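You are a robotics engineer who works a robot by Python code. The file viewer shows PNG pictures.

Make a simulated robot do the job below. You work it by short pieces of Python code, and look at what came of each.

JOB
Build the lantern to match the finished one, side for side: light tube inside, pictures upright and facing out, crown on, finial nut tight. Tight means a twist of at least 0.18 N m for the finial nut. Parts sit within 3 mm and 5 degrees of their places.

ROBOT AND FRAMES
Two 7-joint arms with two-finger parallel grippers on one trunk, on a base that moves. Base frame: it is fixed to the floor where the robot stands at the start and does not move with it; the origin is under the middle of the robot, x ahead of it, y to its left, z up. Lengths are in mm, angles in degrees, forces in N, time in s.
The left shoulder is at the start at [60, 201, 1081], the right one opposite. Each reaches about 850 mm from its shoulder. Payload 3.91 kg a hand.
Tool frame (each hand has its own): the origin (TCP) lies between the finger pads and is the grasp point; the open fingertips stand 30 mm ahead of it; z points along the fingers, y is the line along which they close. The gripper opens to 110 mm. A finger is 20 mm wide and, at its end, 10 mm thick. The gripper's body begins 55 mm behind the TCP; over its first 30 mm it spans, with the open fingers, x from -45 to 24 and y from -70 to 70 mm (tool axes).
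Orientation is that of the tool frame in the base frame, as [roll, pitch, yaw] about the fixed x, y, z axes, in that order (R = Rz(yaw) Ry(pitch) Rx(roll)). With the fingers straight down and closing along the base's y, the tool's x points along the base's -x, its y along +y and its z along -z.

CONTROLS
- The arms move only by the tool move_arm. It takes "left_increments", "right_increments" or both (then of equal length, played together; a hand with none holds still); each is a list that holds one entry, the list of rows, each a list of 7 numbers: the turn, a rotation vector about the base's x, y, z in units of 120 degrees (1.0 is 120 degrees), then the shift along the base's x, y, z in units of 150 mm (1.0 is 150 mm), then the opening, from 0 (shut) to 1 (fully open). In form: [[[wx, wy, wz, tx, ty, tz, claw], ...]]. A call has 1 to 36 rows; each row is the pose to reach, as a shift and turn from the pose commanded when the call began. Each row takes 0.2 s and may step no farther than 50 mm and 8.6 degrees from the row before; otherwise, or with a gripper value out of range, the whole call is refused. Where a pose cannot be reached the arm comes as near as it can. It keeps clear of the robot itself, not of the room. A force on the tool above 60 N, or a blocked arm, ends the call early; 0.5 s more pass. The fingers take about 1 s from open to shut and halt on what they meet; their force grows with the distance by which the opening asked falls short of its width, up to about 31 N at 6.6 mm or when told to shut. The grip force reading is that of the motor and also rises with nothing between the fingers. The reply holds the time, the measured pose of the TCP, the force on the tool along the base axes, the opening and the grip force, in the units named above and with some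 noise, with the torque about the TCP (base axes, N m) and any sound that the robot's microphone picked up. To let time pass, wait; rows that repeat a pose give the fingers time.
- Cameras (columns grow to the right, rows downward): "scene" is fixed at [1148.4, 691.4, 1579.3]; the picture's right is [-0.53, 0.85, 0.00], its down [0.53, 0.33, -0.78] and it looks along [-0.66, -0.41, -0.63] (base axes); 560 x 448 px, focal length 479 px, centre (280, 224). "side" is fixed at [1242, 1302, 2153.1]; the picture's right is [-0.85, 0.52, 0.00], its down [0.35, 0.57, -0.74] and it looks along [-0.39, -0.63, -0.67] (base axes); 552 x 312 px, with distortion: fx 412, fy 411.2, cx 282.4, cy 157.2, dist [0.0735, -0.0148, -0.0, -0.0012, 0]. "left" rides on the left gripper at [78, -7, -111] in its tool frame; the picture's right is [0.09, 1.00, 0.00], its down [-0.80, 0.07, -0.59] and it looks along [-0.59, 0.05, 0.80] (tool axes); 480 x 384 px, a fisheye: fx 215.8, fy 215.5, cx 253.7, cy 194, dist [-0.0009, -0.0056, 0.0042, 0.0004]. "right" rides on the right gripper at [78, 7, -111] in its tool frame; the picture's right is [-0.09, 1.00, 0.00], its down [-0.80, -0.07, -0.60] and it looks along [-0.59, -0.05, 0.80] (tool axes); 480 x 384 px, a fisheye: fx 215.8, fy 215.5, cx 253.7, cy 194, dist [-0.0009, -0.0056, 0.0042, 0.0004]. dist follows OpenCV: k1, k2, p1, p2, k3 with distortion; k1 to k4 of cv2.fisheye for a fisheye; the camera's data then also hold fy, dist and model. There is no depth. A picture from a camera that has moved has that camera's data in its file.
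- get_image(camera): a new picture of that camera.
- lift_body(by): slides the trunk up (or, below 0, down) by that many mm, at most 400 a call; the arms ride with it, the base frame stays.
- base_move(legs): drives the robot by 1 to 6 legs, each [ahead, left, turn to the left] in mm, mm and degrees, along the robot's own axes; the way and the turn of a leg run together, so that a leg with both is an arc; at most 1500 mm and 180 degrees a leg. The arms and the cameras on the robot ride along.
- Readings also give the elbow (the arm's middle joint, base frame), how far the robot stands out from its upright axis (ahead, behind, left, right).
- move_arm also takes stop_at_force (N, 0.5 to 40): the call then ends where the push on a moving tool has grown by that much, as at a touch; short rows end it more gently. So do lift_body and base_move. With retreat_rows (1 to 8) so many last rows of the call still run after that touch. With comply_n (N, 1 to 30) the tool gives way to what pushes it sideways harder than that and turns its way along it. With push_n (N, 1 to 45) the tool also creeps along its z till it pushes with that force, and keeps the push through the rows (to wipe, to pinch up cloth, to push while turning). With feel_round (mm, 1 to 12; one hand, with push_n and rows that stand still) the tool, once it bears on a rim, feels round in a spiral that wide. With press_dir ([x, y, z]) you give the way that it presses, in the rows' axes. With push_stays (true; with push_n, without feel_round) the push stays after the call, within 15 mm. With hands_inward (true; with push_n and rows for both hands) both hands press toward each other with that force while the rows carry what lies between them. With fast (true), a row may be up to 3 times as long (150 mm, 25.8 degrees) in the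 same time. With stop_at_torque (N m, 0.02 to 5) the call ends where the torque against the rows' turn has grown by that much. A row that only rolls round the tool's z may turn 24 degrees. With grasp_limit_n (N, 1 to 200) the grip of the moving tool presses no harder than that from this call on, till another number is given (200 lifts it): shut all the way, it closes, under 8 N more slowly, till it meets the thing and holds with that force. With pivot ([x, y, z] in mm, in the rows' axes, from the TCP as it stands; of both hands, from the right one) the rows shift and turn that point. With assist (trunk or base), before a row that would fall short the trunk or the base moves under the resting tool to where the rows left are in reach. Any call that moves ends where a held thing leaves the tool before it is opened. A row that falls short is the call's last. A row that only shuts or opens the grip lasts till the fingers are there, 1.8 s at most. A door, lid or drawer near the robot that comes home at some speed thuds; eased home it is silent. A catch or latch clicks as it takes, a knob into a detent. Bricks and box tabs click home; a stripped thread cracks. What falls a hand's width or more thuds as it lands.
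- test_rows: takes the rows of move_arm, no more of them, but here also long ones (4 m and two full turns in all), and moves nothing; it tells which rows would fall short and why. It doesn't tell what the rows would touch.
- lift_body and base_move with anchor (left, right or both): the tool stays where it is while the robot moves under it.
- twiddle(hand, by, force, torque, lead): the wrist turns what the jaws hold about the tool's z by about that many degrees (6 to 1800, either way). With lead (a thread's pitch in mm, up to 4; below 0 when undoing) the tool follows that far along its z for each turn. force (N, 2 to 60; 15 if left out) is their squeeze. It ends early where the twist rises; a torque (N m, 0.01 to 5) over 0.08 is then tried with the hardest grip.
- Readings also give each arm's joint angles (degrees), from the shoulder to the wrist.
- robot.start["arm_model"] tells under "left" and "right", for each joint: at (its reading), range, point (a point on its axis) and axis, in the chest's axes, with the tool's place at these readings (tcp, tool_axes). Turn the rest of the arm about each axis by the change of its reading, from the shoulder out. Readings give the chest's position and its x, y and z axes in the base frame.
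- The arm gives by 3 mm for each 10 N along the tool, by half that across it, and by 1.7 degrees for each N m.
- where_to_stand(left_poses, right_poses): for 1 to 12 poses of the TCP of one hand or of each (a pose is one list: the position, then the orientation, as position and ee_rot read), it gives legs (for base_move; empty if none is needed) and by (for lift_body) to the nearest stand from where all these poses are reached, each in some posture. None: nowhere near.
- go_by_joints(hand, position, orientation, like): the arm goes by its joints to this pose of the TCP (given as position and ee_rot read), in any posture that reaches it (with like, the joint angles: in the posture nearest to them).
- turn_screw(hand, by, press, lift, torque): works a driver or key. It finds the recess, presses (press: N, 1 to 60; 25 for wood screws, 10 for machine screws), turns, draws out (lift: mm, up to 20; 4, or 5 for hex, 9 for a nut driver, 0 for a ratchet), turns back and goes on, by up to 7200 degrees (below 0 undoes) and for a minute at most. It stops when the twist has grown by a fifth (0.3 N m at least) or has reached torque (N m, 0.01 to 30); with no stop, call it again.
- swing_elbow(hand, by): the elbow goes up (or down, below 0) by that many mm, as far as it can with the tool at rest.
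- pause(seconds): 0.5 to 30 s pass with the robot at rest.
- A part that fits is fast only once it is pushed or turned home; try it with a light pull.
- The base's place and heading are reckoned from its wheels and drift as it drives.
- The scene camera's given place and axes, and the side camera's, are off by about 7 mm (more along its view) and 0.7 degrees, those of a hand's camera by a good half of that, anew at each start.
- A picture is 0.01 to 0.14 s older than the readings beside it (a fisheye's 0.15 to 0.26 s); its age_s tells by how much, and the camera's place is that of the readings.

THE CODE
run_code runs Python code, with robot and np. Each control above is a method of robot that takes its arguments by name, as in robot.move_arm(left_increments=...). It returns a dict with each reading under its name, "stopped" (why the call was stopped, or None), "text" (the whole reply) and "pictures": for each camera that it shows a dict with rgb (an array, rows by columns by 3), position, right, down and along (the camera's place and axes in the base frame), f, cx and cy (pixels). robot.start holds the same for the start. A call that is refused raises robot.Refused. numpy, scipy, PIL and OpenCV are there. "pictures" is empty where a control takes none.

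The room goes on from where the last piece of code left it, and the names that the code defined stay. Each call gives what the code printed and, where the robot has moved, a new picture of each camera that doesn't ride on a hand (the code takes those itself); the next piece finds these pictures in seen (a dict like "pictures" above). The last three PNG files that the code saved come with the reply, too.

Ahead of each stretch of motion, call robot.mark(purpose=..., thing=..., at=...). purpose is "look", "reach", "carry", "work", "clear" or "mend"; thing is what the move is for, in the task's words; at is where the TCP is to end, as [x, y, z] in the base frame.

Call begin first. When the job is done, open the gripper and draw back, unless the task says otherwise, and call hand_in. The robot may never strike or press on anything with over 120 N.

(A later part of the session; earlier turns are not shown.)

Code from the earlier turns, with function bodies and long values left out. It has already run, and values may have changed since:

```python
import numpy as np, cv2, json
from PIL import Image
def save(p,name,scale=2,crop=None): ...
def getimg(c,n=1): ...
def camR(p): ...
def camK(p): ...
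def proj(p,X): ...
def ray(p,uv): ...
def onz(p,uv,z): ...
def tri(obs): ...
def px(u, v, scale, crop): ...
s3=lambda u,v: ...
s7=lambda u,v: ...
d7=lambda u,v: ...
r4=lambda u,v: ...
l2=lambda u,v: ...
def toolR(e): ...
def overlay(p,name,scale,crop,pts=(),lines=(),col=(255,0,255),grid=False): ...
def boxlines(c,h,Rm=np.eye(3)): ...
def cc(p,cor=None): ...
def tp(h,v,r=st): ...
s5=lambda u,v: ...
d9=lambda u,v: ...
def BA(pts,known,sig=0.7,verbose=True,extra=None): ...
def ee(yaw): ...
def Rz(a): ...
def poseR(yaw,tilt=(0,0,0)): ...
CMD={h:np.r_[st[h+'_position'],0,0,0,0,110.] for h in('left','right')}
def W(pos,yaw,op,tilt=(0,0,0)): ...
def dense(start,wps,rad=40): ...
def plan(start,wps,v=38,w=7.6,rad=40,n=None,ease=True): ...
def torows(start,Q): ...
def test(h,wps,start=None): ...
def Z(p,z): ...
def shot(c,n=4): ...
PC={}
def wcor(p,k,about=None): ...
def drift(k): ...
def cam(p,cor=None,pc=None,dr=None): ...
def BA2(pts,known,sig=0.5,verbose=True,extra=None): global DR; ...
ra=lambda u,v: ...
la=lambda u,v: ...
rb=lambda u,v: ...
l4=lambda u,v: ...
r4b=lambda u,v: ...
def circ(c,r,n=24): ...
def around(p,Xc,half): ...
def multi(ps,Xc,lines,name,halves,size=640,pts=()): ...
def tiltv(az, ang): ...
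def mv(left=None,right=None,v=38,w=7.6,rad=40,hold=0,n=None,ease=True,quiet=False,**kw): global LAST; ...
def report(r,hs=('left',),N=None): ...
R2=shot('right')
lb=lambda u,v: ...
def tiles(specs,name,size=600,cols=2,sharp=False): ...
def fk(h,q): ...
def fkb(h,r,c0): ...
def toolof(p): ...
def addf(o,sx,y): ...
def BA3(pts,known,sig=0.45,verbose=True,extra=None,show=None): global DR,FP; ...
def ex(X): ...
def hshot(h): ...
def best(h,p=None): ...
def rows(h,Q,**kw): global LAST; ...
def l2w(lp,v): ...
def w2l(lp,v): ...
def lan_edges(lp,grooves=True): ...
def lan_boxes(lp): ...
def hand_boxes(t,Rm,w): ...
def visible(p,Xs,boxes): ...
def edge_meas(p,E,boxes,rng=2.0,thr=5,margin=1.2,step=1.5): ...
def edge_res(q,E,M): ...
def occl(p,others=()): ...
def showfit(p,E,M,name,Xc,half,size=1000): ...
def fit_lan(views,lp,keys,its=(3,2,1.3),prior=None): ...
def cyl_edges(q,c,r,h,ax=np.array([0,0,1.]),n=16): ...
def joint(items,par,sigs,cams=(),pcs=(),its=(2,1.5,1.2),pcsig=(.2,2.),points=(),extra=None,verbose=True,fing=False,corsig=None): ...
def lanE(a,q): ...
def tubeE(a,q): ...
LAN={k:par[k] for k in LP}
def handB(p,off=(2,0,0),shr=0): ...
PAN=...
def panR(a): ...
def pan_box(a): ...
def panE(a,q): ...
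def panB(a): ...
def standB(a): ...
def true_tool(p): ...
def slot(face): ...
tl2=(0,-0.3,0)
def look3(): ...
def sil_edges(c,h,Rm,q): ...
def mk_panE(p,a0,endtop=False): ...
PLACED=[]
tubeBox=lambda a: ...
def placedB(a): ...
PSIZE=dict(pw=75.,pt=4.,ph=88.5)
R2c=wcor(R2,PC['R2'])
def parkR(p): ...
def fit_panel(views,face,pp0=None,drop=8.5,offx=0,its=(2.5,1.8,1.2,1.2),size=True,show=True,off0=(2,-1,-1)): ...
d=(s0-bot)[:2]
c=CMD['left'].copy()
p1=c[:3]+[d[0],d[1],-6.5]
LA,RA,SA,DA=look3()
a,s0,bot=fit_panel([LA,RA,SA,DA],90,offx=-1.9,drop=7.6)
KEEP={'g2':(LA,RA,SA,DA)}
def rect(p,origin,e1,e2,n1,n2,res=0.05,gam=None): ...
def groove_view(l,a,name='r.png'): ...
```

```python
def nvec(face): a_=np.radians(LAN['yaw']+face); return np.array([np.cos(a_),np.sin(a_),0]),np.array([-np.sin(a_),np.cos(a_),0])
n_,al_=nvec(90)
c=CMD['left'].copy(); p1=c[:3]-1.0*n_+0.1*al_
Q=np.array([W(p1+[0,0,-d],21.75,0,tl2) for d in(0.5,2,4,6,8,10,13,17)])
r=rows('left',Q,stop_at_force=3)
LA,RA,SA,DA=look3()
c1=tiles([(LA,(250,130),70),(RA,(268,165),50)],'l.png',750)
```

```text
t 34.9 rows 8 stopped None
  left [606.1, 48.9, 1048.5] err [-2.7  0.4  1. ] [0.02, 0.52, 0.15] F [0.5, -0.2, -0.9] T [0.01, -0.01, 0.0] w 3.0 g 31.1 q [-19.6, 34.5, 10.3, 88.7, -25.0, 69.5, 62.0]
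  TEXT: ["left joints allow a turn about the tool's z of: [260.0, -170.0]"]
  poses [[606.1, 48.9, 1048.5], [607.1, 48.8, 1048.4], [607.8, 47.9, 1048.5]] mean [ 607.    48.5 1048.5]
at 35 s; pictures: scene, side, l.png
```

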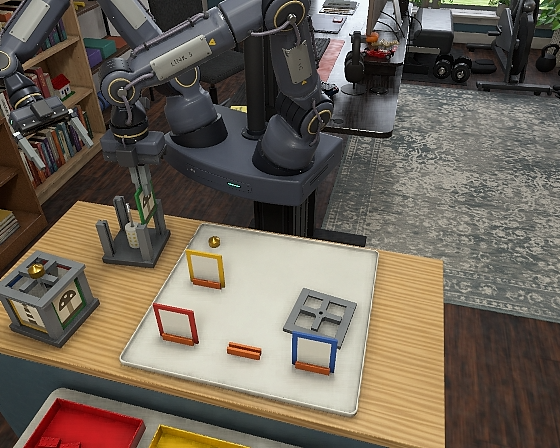

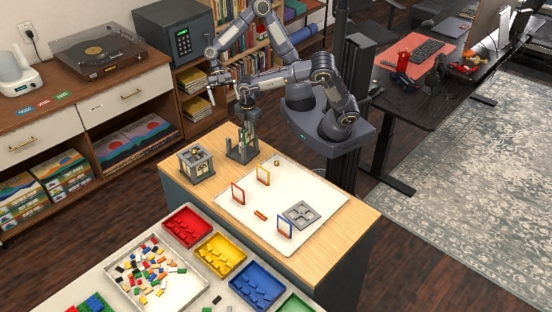

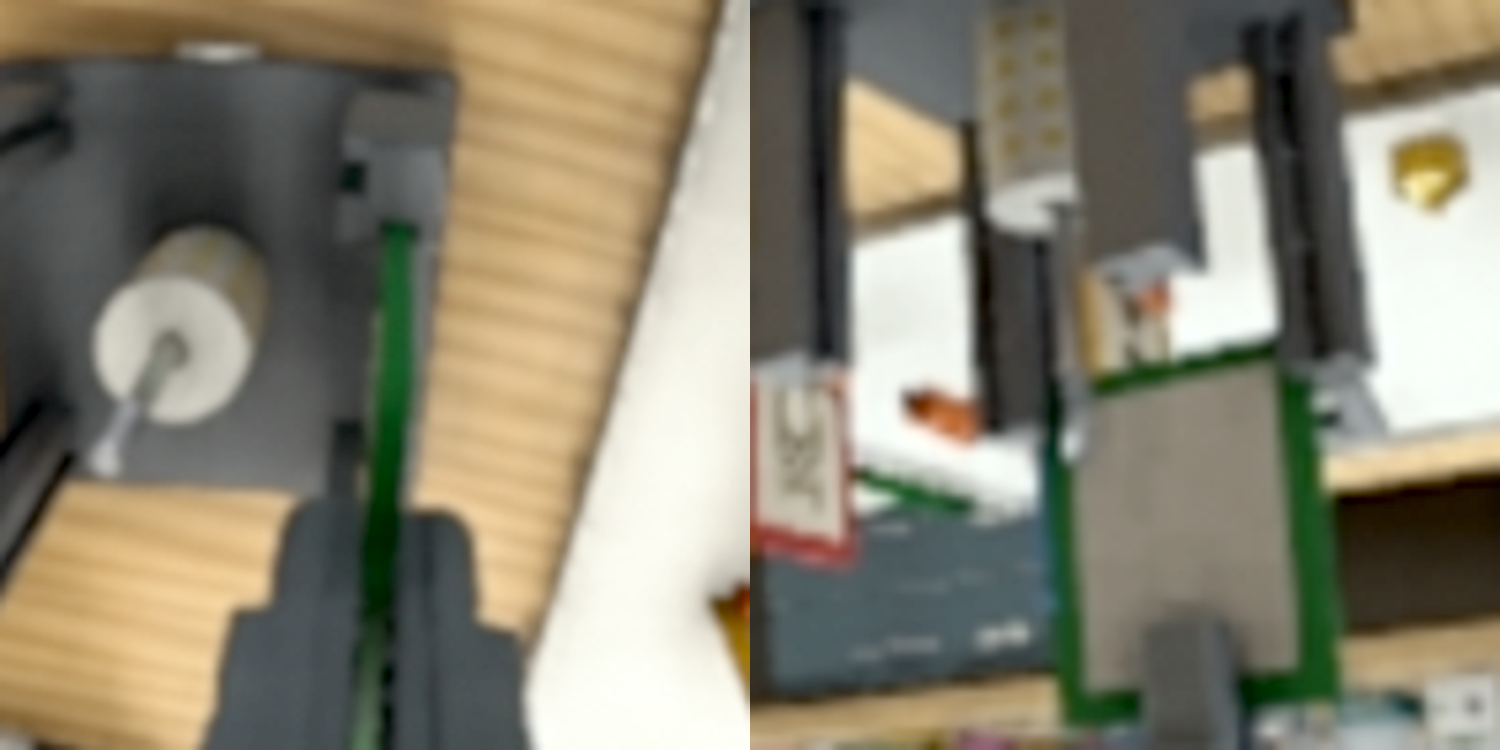

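```python
def slide(depth,stop=7,comply=2.5):
    c=CMD['left'].copy(); ds=list(np.arange(12,depth-6,12))+[depth-5,depth-2.5,depth,depth+2,depth+4]
    Q=np.array([c-np.r_[0,0,d,np.zeros(5)] for d in ds])
    r=rows('left',Q,stop_at_force=stop,comply_n=comply)
    return r
r=slide(78)
LA,RA,SA,DA=look3()
c1=tiles([(LA,(250,150),110),(RA,(268,135),55)],'l.png',750)
```

```text
t 38.9 rows 10 stopped stopped in row 9 (left hand): the force on the tool changed by as much as was asked; the commanded pose now lies on the row's line, as far along as the tool got
  left [607.8, 48.2, 974.7] err [-1.  -0.3  9.2] [-0.07, 0.49, 0.15] F [-0.8, 0.1, -0.9] T [0.01, 0.0, 0.04] w 3.0 g 31.1 q [-18.3, 40.2, 7.8, 94.2, -27.6, 58.0, 63.8]
  TEXT: ["left joints allow a turn about the tool's z of: [260.0, -170.0]", "stopped in row 9 (left hand): the force on the tool changed by as much as was asked; the commanded pose now lies on the row's line, as far along as the tool got"]
  poses [[607.8, 48.2, 974.7], [606.9, 48.5, 975.3], [608.4, 48.7, 974.4]] mean [607.7  48.5 974.8]
at 39 s; pictures: scene, side, l.png
```

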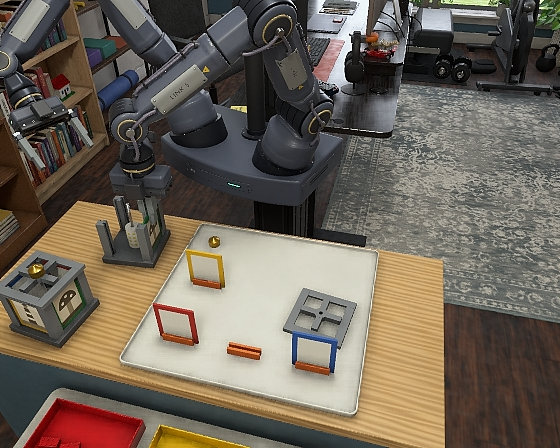

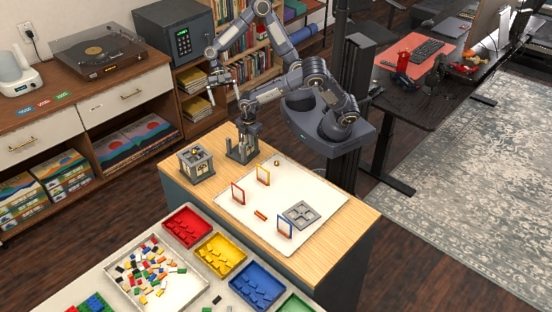

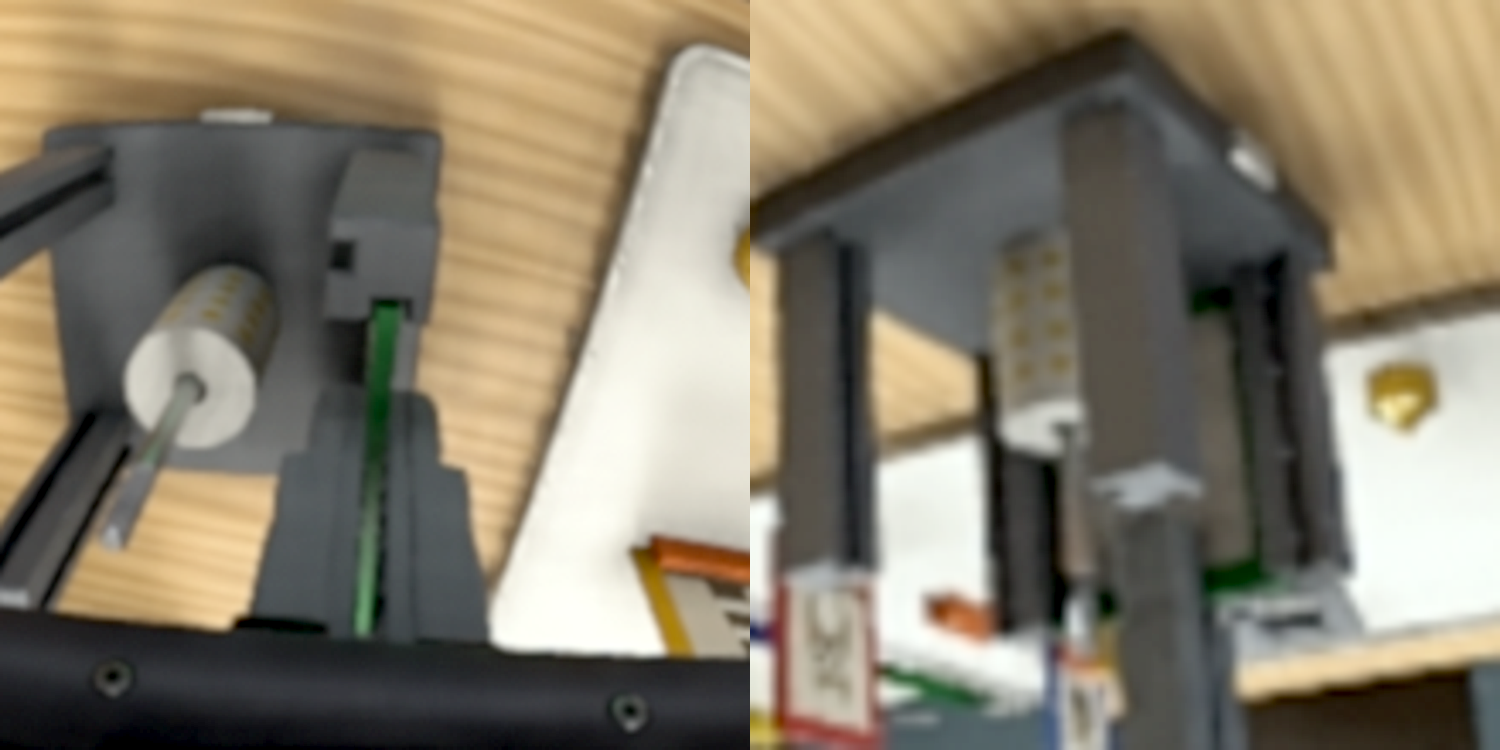

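```python
def resync(h,off=(1.7,0.3,-0.8)):
    b=best(h); CMD[h][:3]=b+np.array(off)
def release_and_go(thing,nxt,g,yaw,tl,top=1045):
    c=CMD['left'].copy()
    robot.mark(purpose="clear",thing=thing,at=Z(c,1015).tolist())
    c[7]=18; rows('left',np.array([c]))
    robot.mark(purpose="reach",thing=nxt,at=Z(g,960).tolist())
    mv(left=[W(Z(c,top),c[3],18,c[4:7]),W(Z(g,1040),yaw,24,tl),W(Z(g,998),yaw,24,tl)],rad=[35,34],hold=1)
CMD['left'][2]=974.0
PLACED.append(90)
release_and_go("green mushroom panel","yellow lighthouse panel",PAN['yellow'],107.7,(0.25,0,0))
def fit_stand(l,g,s=None,zt=952.0):
    # centre line of the panel's top edge in the hand picture
    q=cam(l); t,Rt=toolof(l); e2=-Rt[:,0].copy(); e2[2]=0; e2/=np.linalg.norm(e2); e1=np.array([-e2[1],e2[0],0])
    o=Z(t,zt); im,T=rect(l,o,e1,e2,20,50,0.1,gam=(0,255))
    for k in(-37.5,0,37.5): cv2.line(im,T(o+e2*k-e1*18),T(o+e2*k-e1*6),(255,0,255),1)
    for k in(-48,-20,20,42): cv2.line(im,T(o+e2*k),T(o+e2*(k+5)),(255,0,255),1)
    sc=shot('scene'); b=overlay(cam(sc),None,10,around(cam(sc),g-[0,0,30],50),lines=boxlines(Z(g,zt-44),np.array([2,37.5,44]),Rz(17.7)))
    Image.fromarray(np.hstack([im,b])).save('l.png')
    return lambda u,v:o+e1*(u*0.1-20)+e2*(v*0.1-50)
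LB=hshot('left'); best('left',LB); cvt=fit_stand(LB,PAN['yellow'])
```

```text
t 39.6 rows 1 stopped None
  left [608.1, 48.0, 974.5] err [-0.7 -0.5  0.5] [-0.07, 0.49, 0.15] F [-1.1, 0.2, -0.5] T [0.0, -0.01, -0.01] w 17.8 g 0.1 q [-18.3, 40.3, 7.7, 94.1, -27.5, 58.0, 63.8]
t 43.3 rows 16 stopped None
  left [637.5, 215.0, 999.6] err [-1.   1.9  1.6] [-0.47, 0.35, 0.5] F [0.1, -0.1, -0.3] T [-0.02, -0.03, -0.01] w 23.8 g 0.0 q [-14.0, 31.3, -13.9, 92.0, -14.8, 59.3, 118.1]
  poses [[637.5, 215.0, 999.6], [636.9, 213.5, 1000.6], [637.5, 212.3, 1000.5]] mean [ 637.3  213.6 1000.2]
at 43 s; pictures: scene, side, l.png
```

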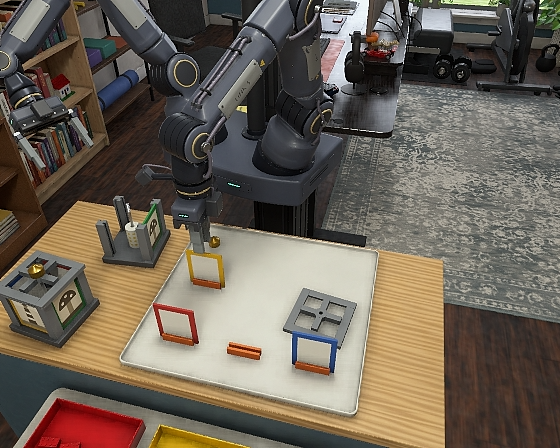

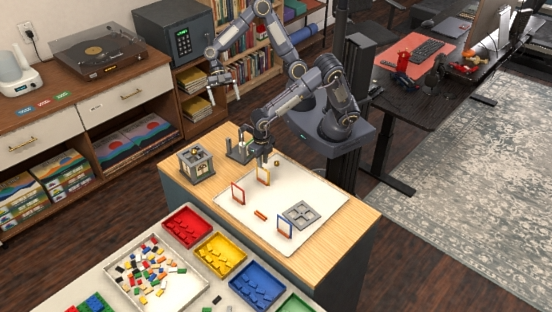

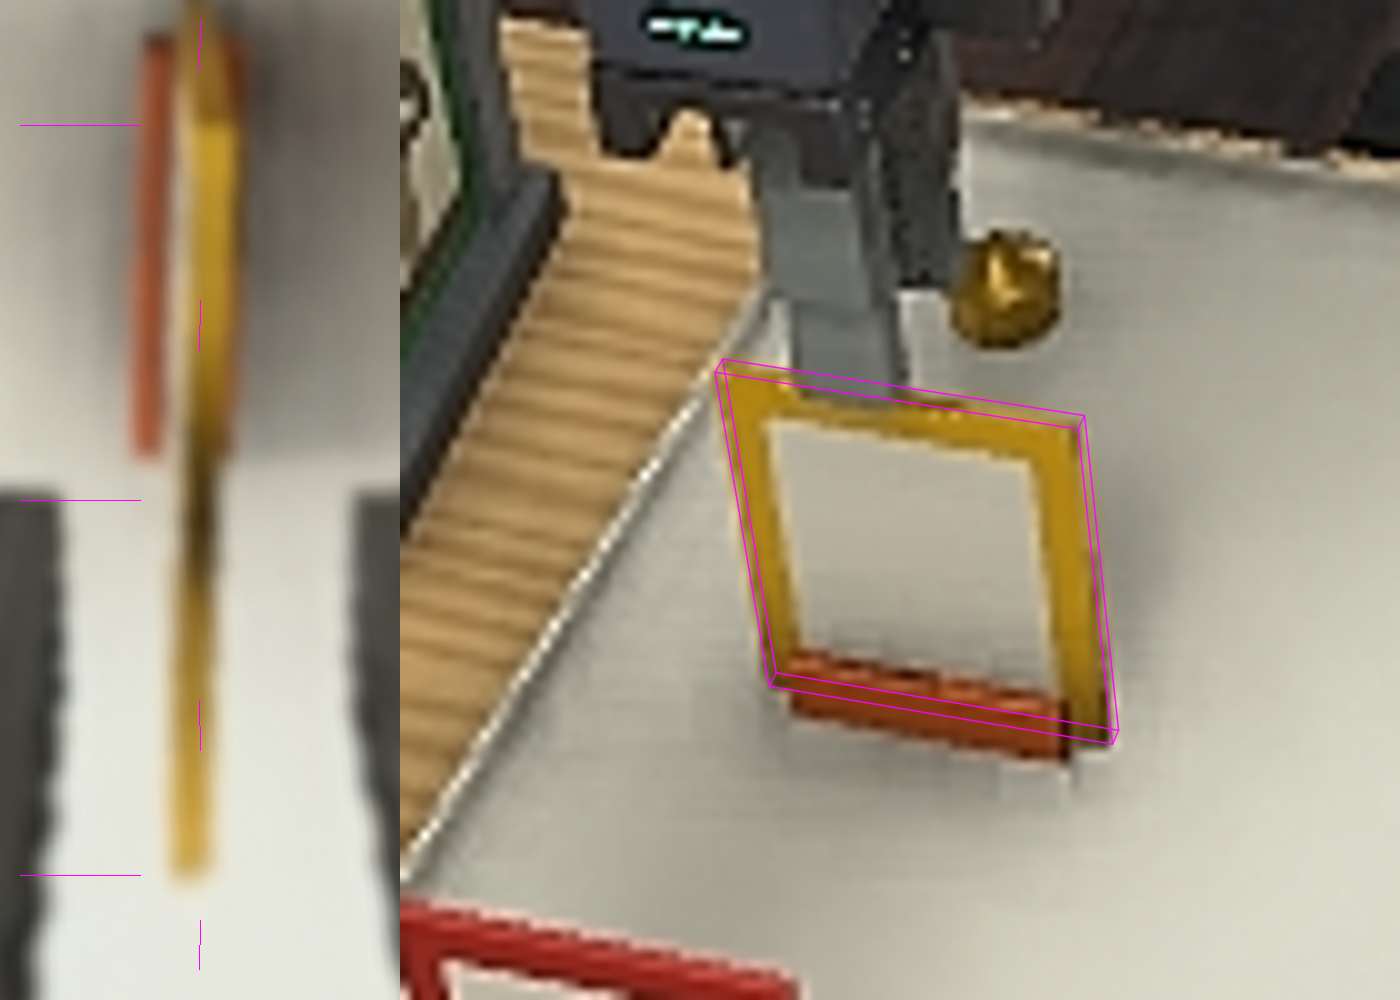

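```python
def grip_panel(thing,A,B,l,dz=0,k=0.9):
    t,Rt=toolof(l); m=(A+B)/2; d=B-A; e2=-Rt[:,0]
    dy=np.degrees(np.arctan2(d[1],d[0])-np.arctan2(e2[1],e2[0])); dy=(dy+180)%360-180
    c=CMD['left'].copy(); gp=np.array([c[0]+m[0]-t[0],c[1]+m[1]-t[1],959.0+dz]); y=c[3]+k*dy; tl=c[4:7]
    print('shift',gp[:2]-c[:2],'dyaw',round(dy,2),'len',np.linalg.norm(d))
    robot.mark(purpose="reach",thing=thing,at=gp.tolist())
    Q=np.array([W(Z(gp,986),y,21,tl),W(Z(gp,970),y,17,tl),W(gp+[0,0,2.5],y,16,tl),W(gp,y,16,tl),W(gp,y,0,tl)])
    return rows('left',Q)
grip_panel("yellow lighthouse panel",cvt(216,124),cvt(190,882),LB,dz=-0.5)
LB=hshot('left'); best('left',LB)
c1=tiles([(LB,(250,165),100),(shot('scene'),(205,260),45)],'l.png',750)
sy=slot(0); print(sy)
c=CMD['left']
print(test('left',[W(Z(c,1098),c[3],0),W(Z(sy,1094),-67.7,0),W(Z(sy,970),-67.7,0)]))
```

```text
shift [-0.4  0.2] dyaw -1.96 len 75.84457792090348
t 45.2 rows 5 stopped None
  left [637.2, 213.4, 960.2] err [-0.9  0.1  1.7] [-0.09, 0.15, 0.37] F [0.1, 0.0, -0.7] T [0.01, 0.02, 0.0] w 3.0 g 31.2 q [-11.4, 34.9, -12.5, 94.6, -16.5, 52.8, 117.5]
  poses [[637.2, 213.4, 960.2], [636.4, 212.8, 959.4], [636.0, 211.8, 959.1]] mean [636.6 212.7 959.6]
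[669.6  24.2 875.2]
every row is in reach
at 45 s; pictures: scene, side, l.png
```

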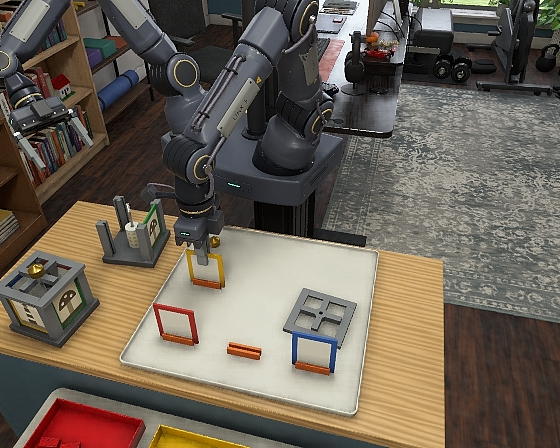

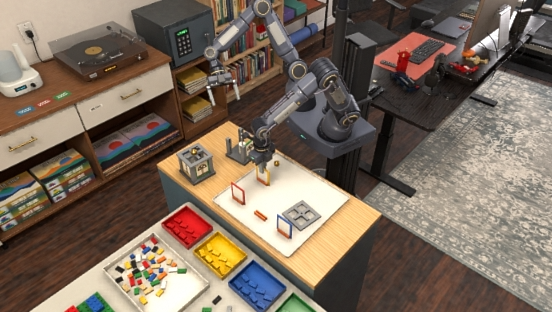

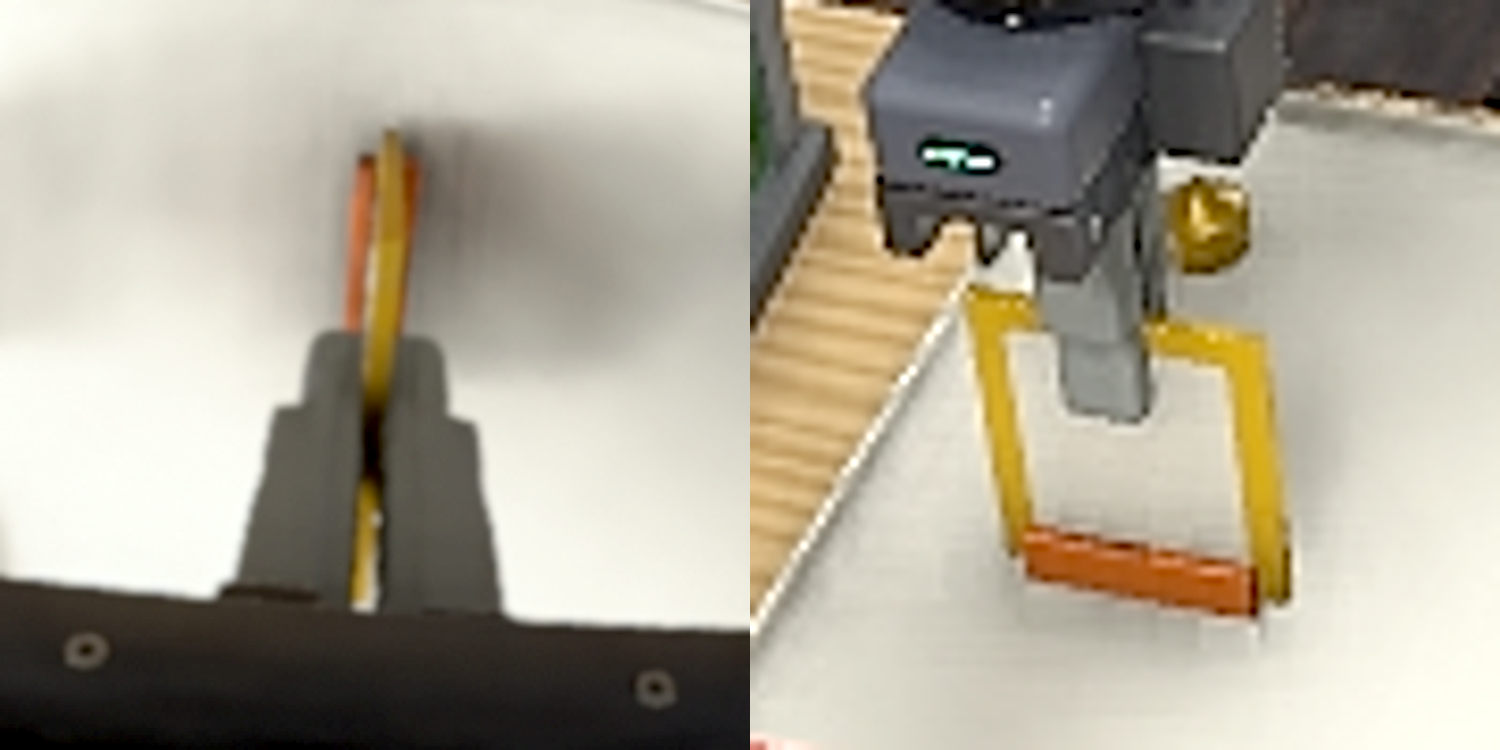

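```python
def carry(thing,face,yaw,off,zh=1067.5,tl2=(0,-0.4,0),via=None):
    sg=slot(face); tgt=sg+np.r_[off,0]; c=CMD['left'].copy()
    robot.mark(purpose="carry",thing=thing,at=Z(sg,973).tolist())
    mv(left=[W(Z(c,1102),c[3],0,c[4:7]),W(Z(tgt,1102),yaw,0,tl2),W(Z(tgt,zh),yaw,0,tl2)],rad=[34,20],hold=2)
carry("yellow lighthouse panel",0,-67.6,(-1.1,2.0))
V=look3(); KEEP['y1']=V
a,s0,bot=fit_panel(V,0,offx=-1.3,drop=7)
groove_view(V[0],a)
```

```text
t 51.4 rows 30 stopped None
  left [667.6, 26.8, 1067.4] err [-0.9  0.6 -0.1] [0.28, -0.02, 0.4] F [-0.6, -0.2, -1.0] T [0.01, 0.0, 0.03] w 3.0 g 31.2 q [-13.2, 45.0, 24.1, 70.8, -34.7, 80.7, -24.9]
  poses [[667.6, 26.8, 1067.4], [666.8, 26.4, 1068.6], [667.4, 25.5, 1068.9]] mean [ 667.3   26.2 1068.3]
cx=628.27(0.14) cy=7.29(0.16) yaw=22.39(0.08) px=670.65(0.25) py=24.63(0.39) pz=1060.05(0.64) pyaw=23.02(0.22) plean=-0.25(0.17) proll=0.48(0.29) pw=74.70(0.32) pt=4.10(0.20) ph=87.23(0.68)
L26 [-0.03, 0.07, -0.03, 3.23, -0.22, -2.29]
R27 [0.01, 0.02, -0.03, 0.25, 0.01, 0.21]
n/med [(358, 0.18), (357, 0.16), (293, 0.12), (73, 0.1), (63, 0.15), (73, 0.16), (14, 0.37)]
bottom centre (out,along,up) [1.16, 0.62, 97.64] ends [[1.57, -36.73, 97.33], [0.75, 37.97, 97.95]] top [0.79, -0.11, 184.86] dyaw 0.63
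true tool [ 670.5   25.2 1066.6] true-cmd [ 2.  -0.9 -0.9] panel top in tool [-0.64, -0.11, 6.59] normal in tool [0.2, 57.29, 0.14] up in tool [-0.39, 0.15, -57.3]
at 51 s; pictures: scene, side, l.png, r.png
```

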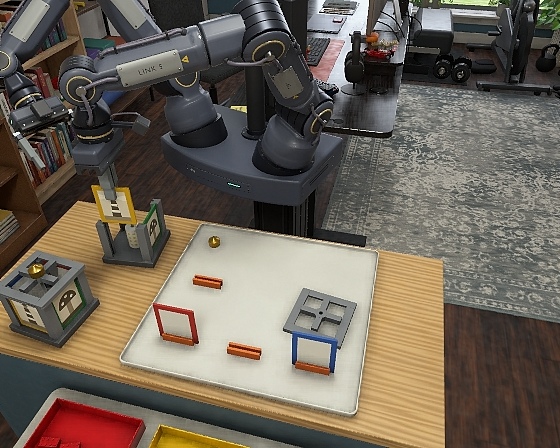

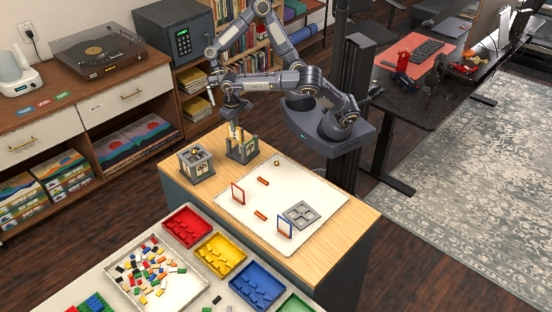

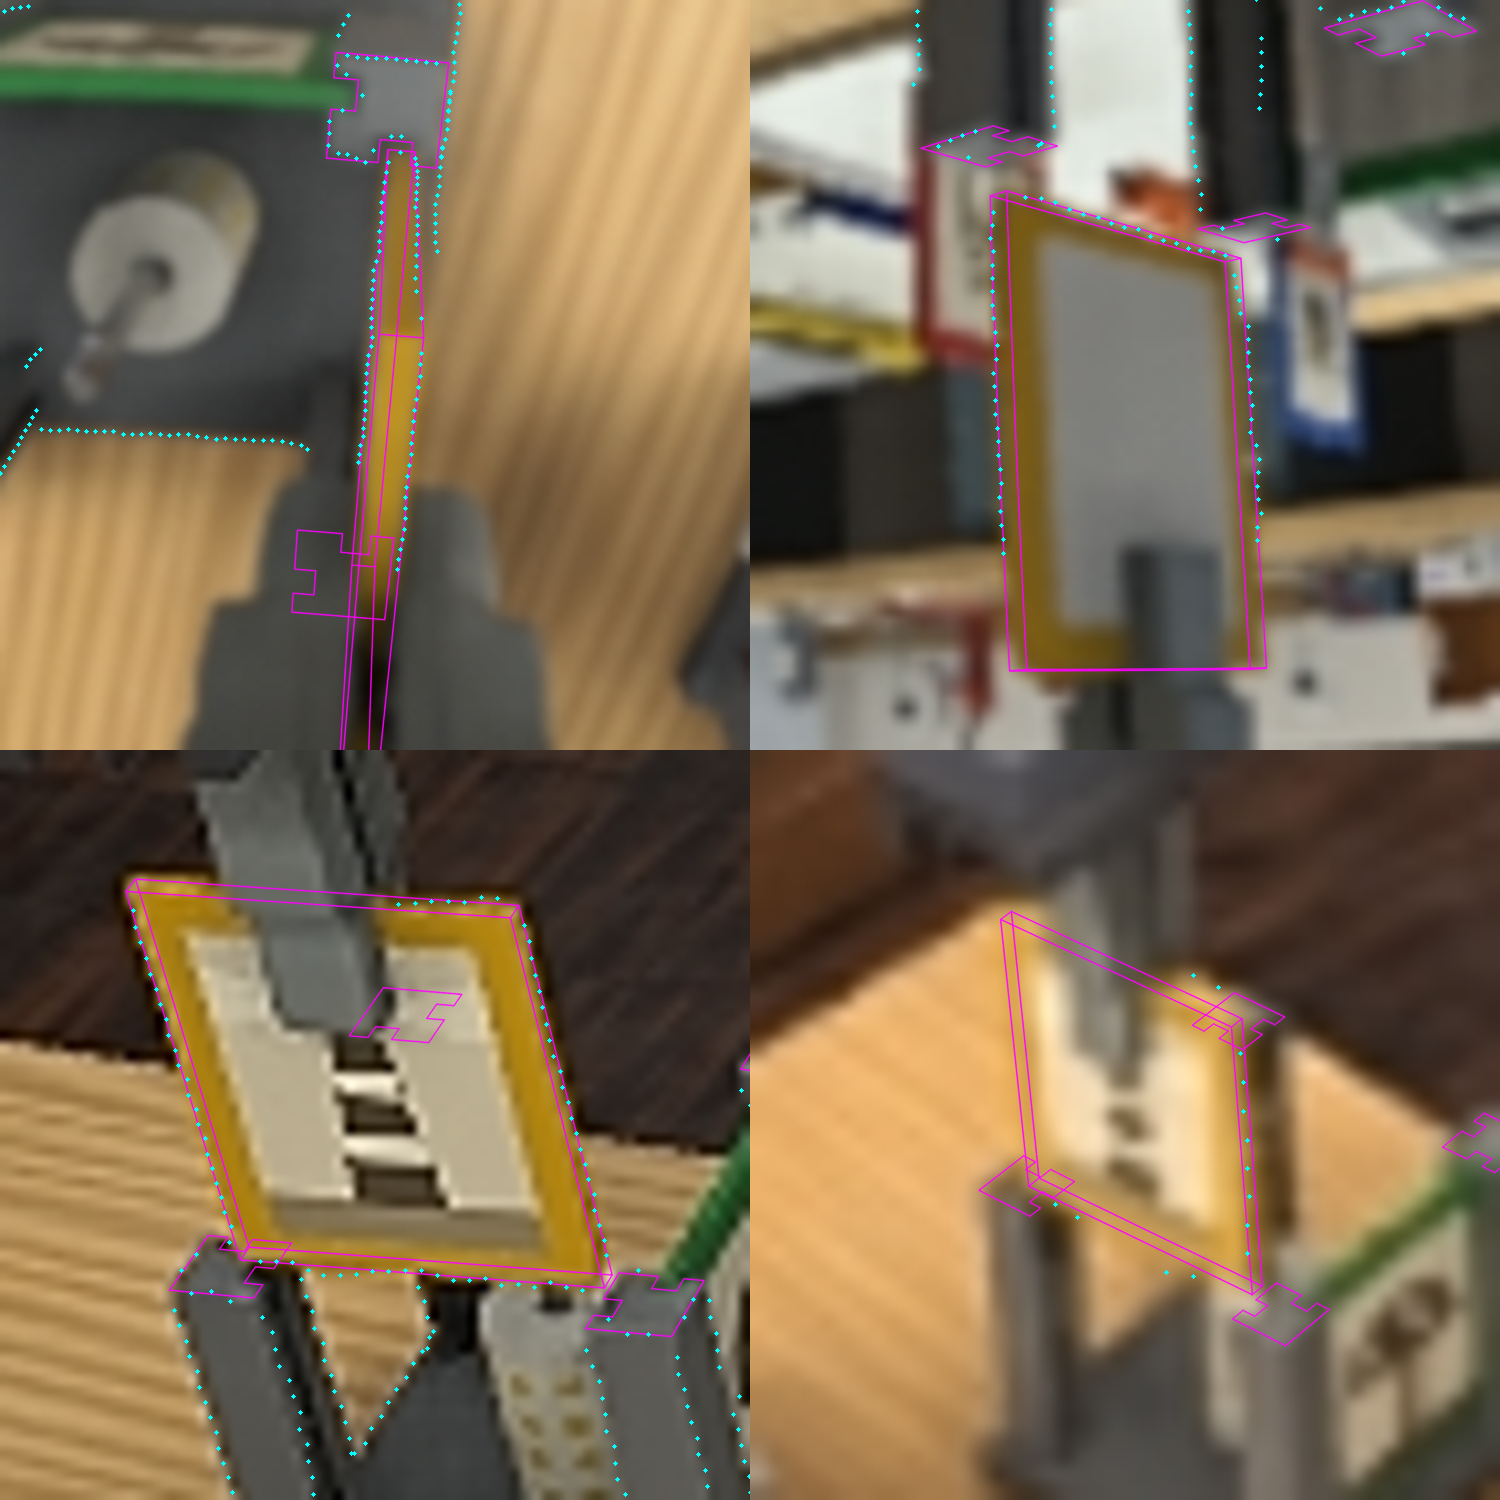

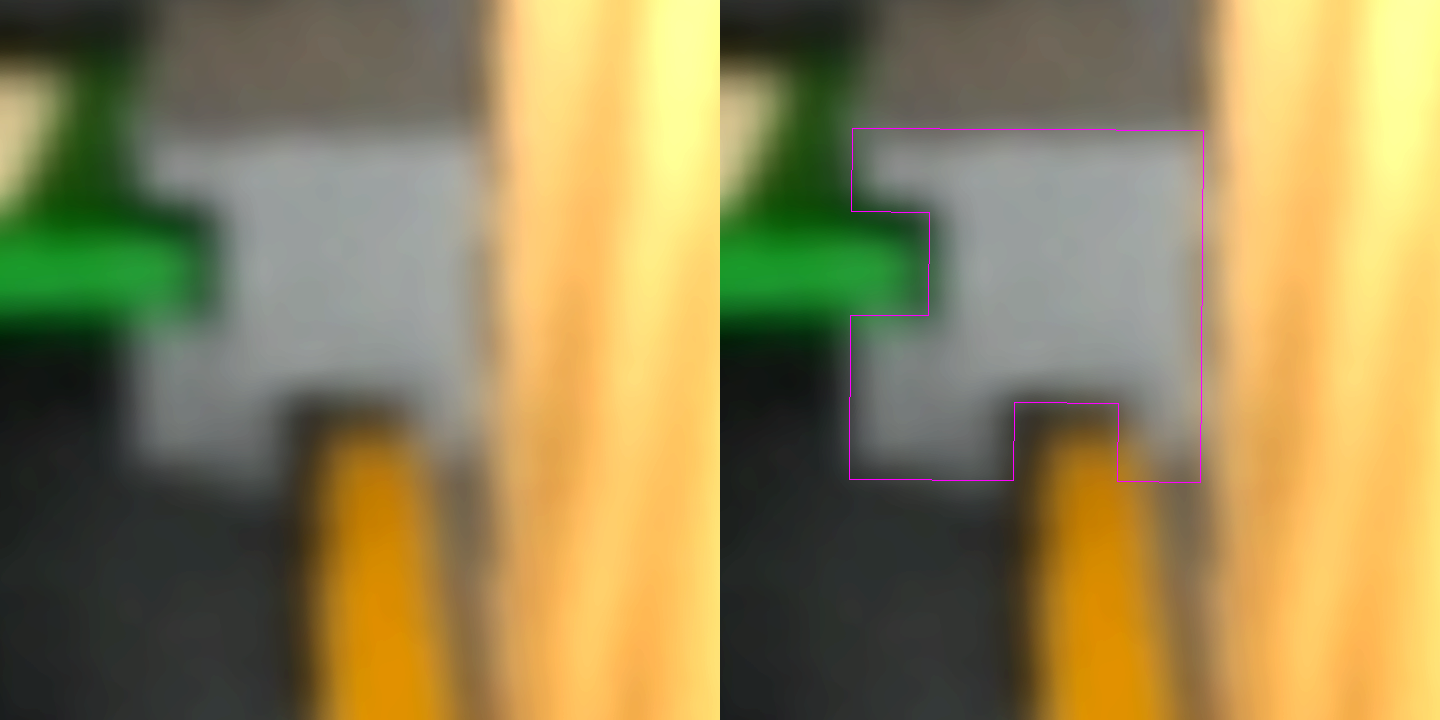

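```python
def enter(a,bot,face,out,along,dyaw,k=0.5,depth=11):
    n_,al_=nvec(face); c=CMD['left'].copy(); up=panR(a)[:,2]
    rv=np.degrees(np.cross(up,[0,0,1]))*k; rv[2]=0
    lever=np.array([0,0,-95.]); shift=-out*n_-along*al_-np.cross(np.radians(rv),lever)
    gap=bot[2]-(a['z']+a['H']); print('gap',round(gap,1),'tilt',rv.round(2).tolist(),'shift',shift.round(2).tolist())
    p1=c[:3]+shift; tl=c[4:7]+rv; y=c[3]-dyaw
    ds=[max(gap-5,0.5),gap-3,gap-1,gap+1,gap+3,gap+6,gap+depth]
    return rows('left',np.array([W(p1-[0,0,d],y,0,tl) for d in ds]),stop_at_force=3)
r=enter(a,bot,0,1.3,0.7,0.5)
V=look3()
c1=tiles([(V[0],(250,130),70),(V[1],(245,165),50)],'l.png',750)
```

```text
gap 7.1 tilt [-0.27, 0.02, 0.0] shift [-0.9, -0.7, 0.0]
t 53.2 rows 7 stopped None
  left [665.8, 25.0, 1048.7] err [-1.8 -0.5 -0.7] [0.27, -0.16, 0.4] F [0.3, 0.4, -0.2] T [-0.01, -0.01, -0.02] w 3.0 g 31.2 q [-12.4, 45.6, 23.8, 73.5, -35.1, 77.3, -24.6]
  TEXT: ["left joints allow a turn about the tool's z of: [160.0, -250.0]"]
  poses [[665.8, 25.0, 1048.7], [664.9, 25.5, 1048.8], [665.1, 23.6, 1048.0]] mean [ 665.3   24.7 1048.5]
at 53 s; pictures: scene, side, l.png
```

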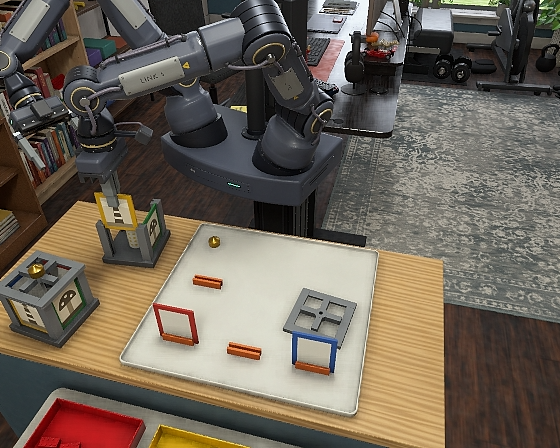

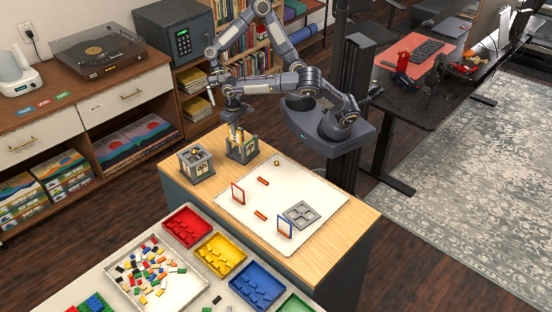

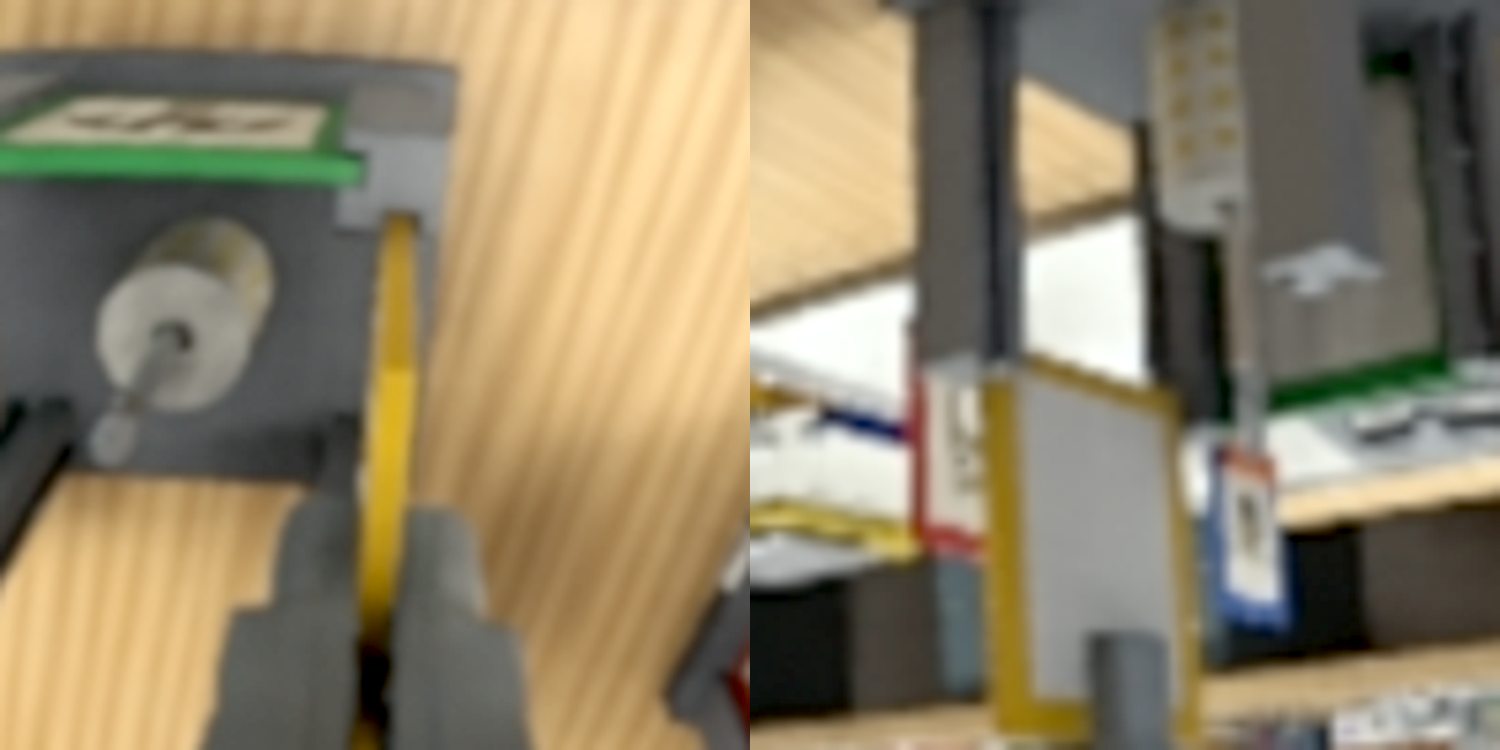

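```python
r=slide(77)
V=look3()
c1=tiles([(V[0],(250,150),110),(V[2],(128,230),50)],'l.png',750)
```

```text
t 57.4 rows 10 stopped stopped in row 10 (left hand): the force on the tool changed by as much as was asked; the commanded pose now lies on the row's line, as far along as the tool got
  left [666.6, 26.7, 972.7] err [-1.   1.2  4.3] [0.23, -0.07, 0.4] F [-0.5, 0.0, 0.5] T [-0.02, 0.01, 0.0] w 3.0 g 31.0 q [-10.6, 50.4, 21.1, 79.0, -37.8, 66.9, -22.6]
  TEXT: ["left joints allow a turn about the tool's z of: [160.0, -250.0]", "stopped in row 10 (left hand): the force on the tool changed by as much as was asked; the commanded pose now lies on the row's line, as far along as the tool got"]
  poses [[666.6, 26.7, 972.7], [666.2, 26.0, 974.3], [667.1, 25.5, 973.3]] mean [666.6  26.1 973.4]
at 57 s; pictures: scene, side, l.png
```

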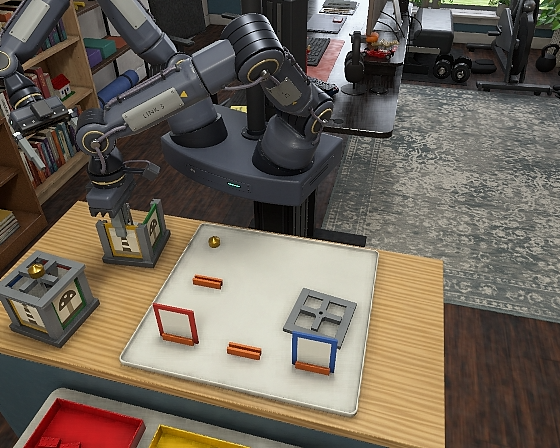

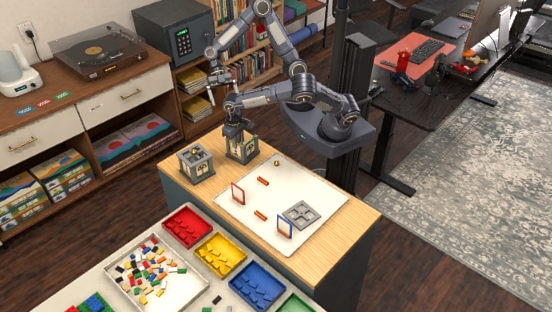

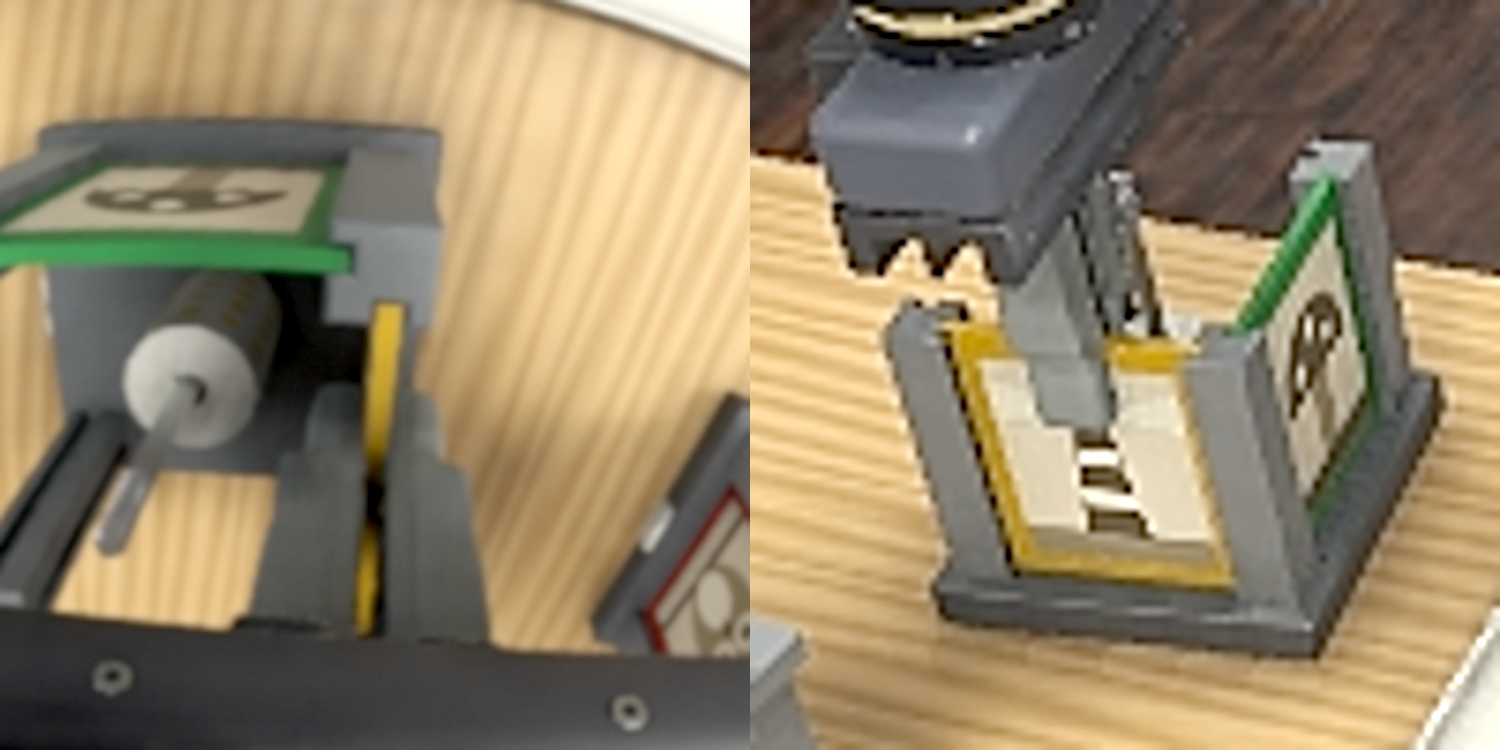

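```python
CMD['left'][2]=973.2
PLACED.append(0)
release_and_go("yellow lighthouse panel","red owl panel",PAN['red'],-73.0,(0,0,0))
LB=hshot('left'); best('left',LB); cvt=fit_stand(LB,PAN['red'])
```

```text
t 58.2 rows 1 stopped None
  left [666.7, 26.5, 972.6] err [-0.9  1.  -0.6] [0.32, -0.03, 0.4] F [-0.1, -0.2, -0.4] T [0.03, 0.02, 0.0] w 17.8 g 0.1 q [-10.6, 50.5, 21.0, 79.0, -37.8, 66.9, -22.6]
t 61.5 rows 12 stopped None
  left [772.2, 253.0, 999.1] err [-4.8 -0.6  1.1] [0.21, -0.35, 0.2] F [0.4, -0.1, -0.1] T [-0.02, 0.01, 0.05] w 23.9 g 0.1 q [9.4, 52.5, 20.6, 53.0, -37.1, 79.8, -61.2]
  poses [[772.2, 253.0, 999.1], [771.5, 252.7, 999.1], [772.1, 252.3, 997.6]] mean [771.9 252.7 998.6]
at 62 s; pictures: scene, side, l.png
```

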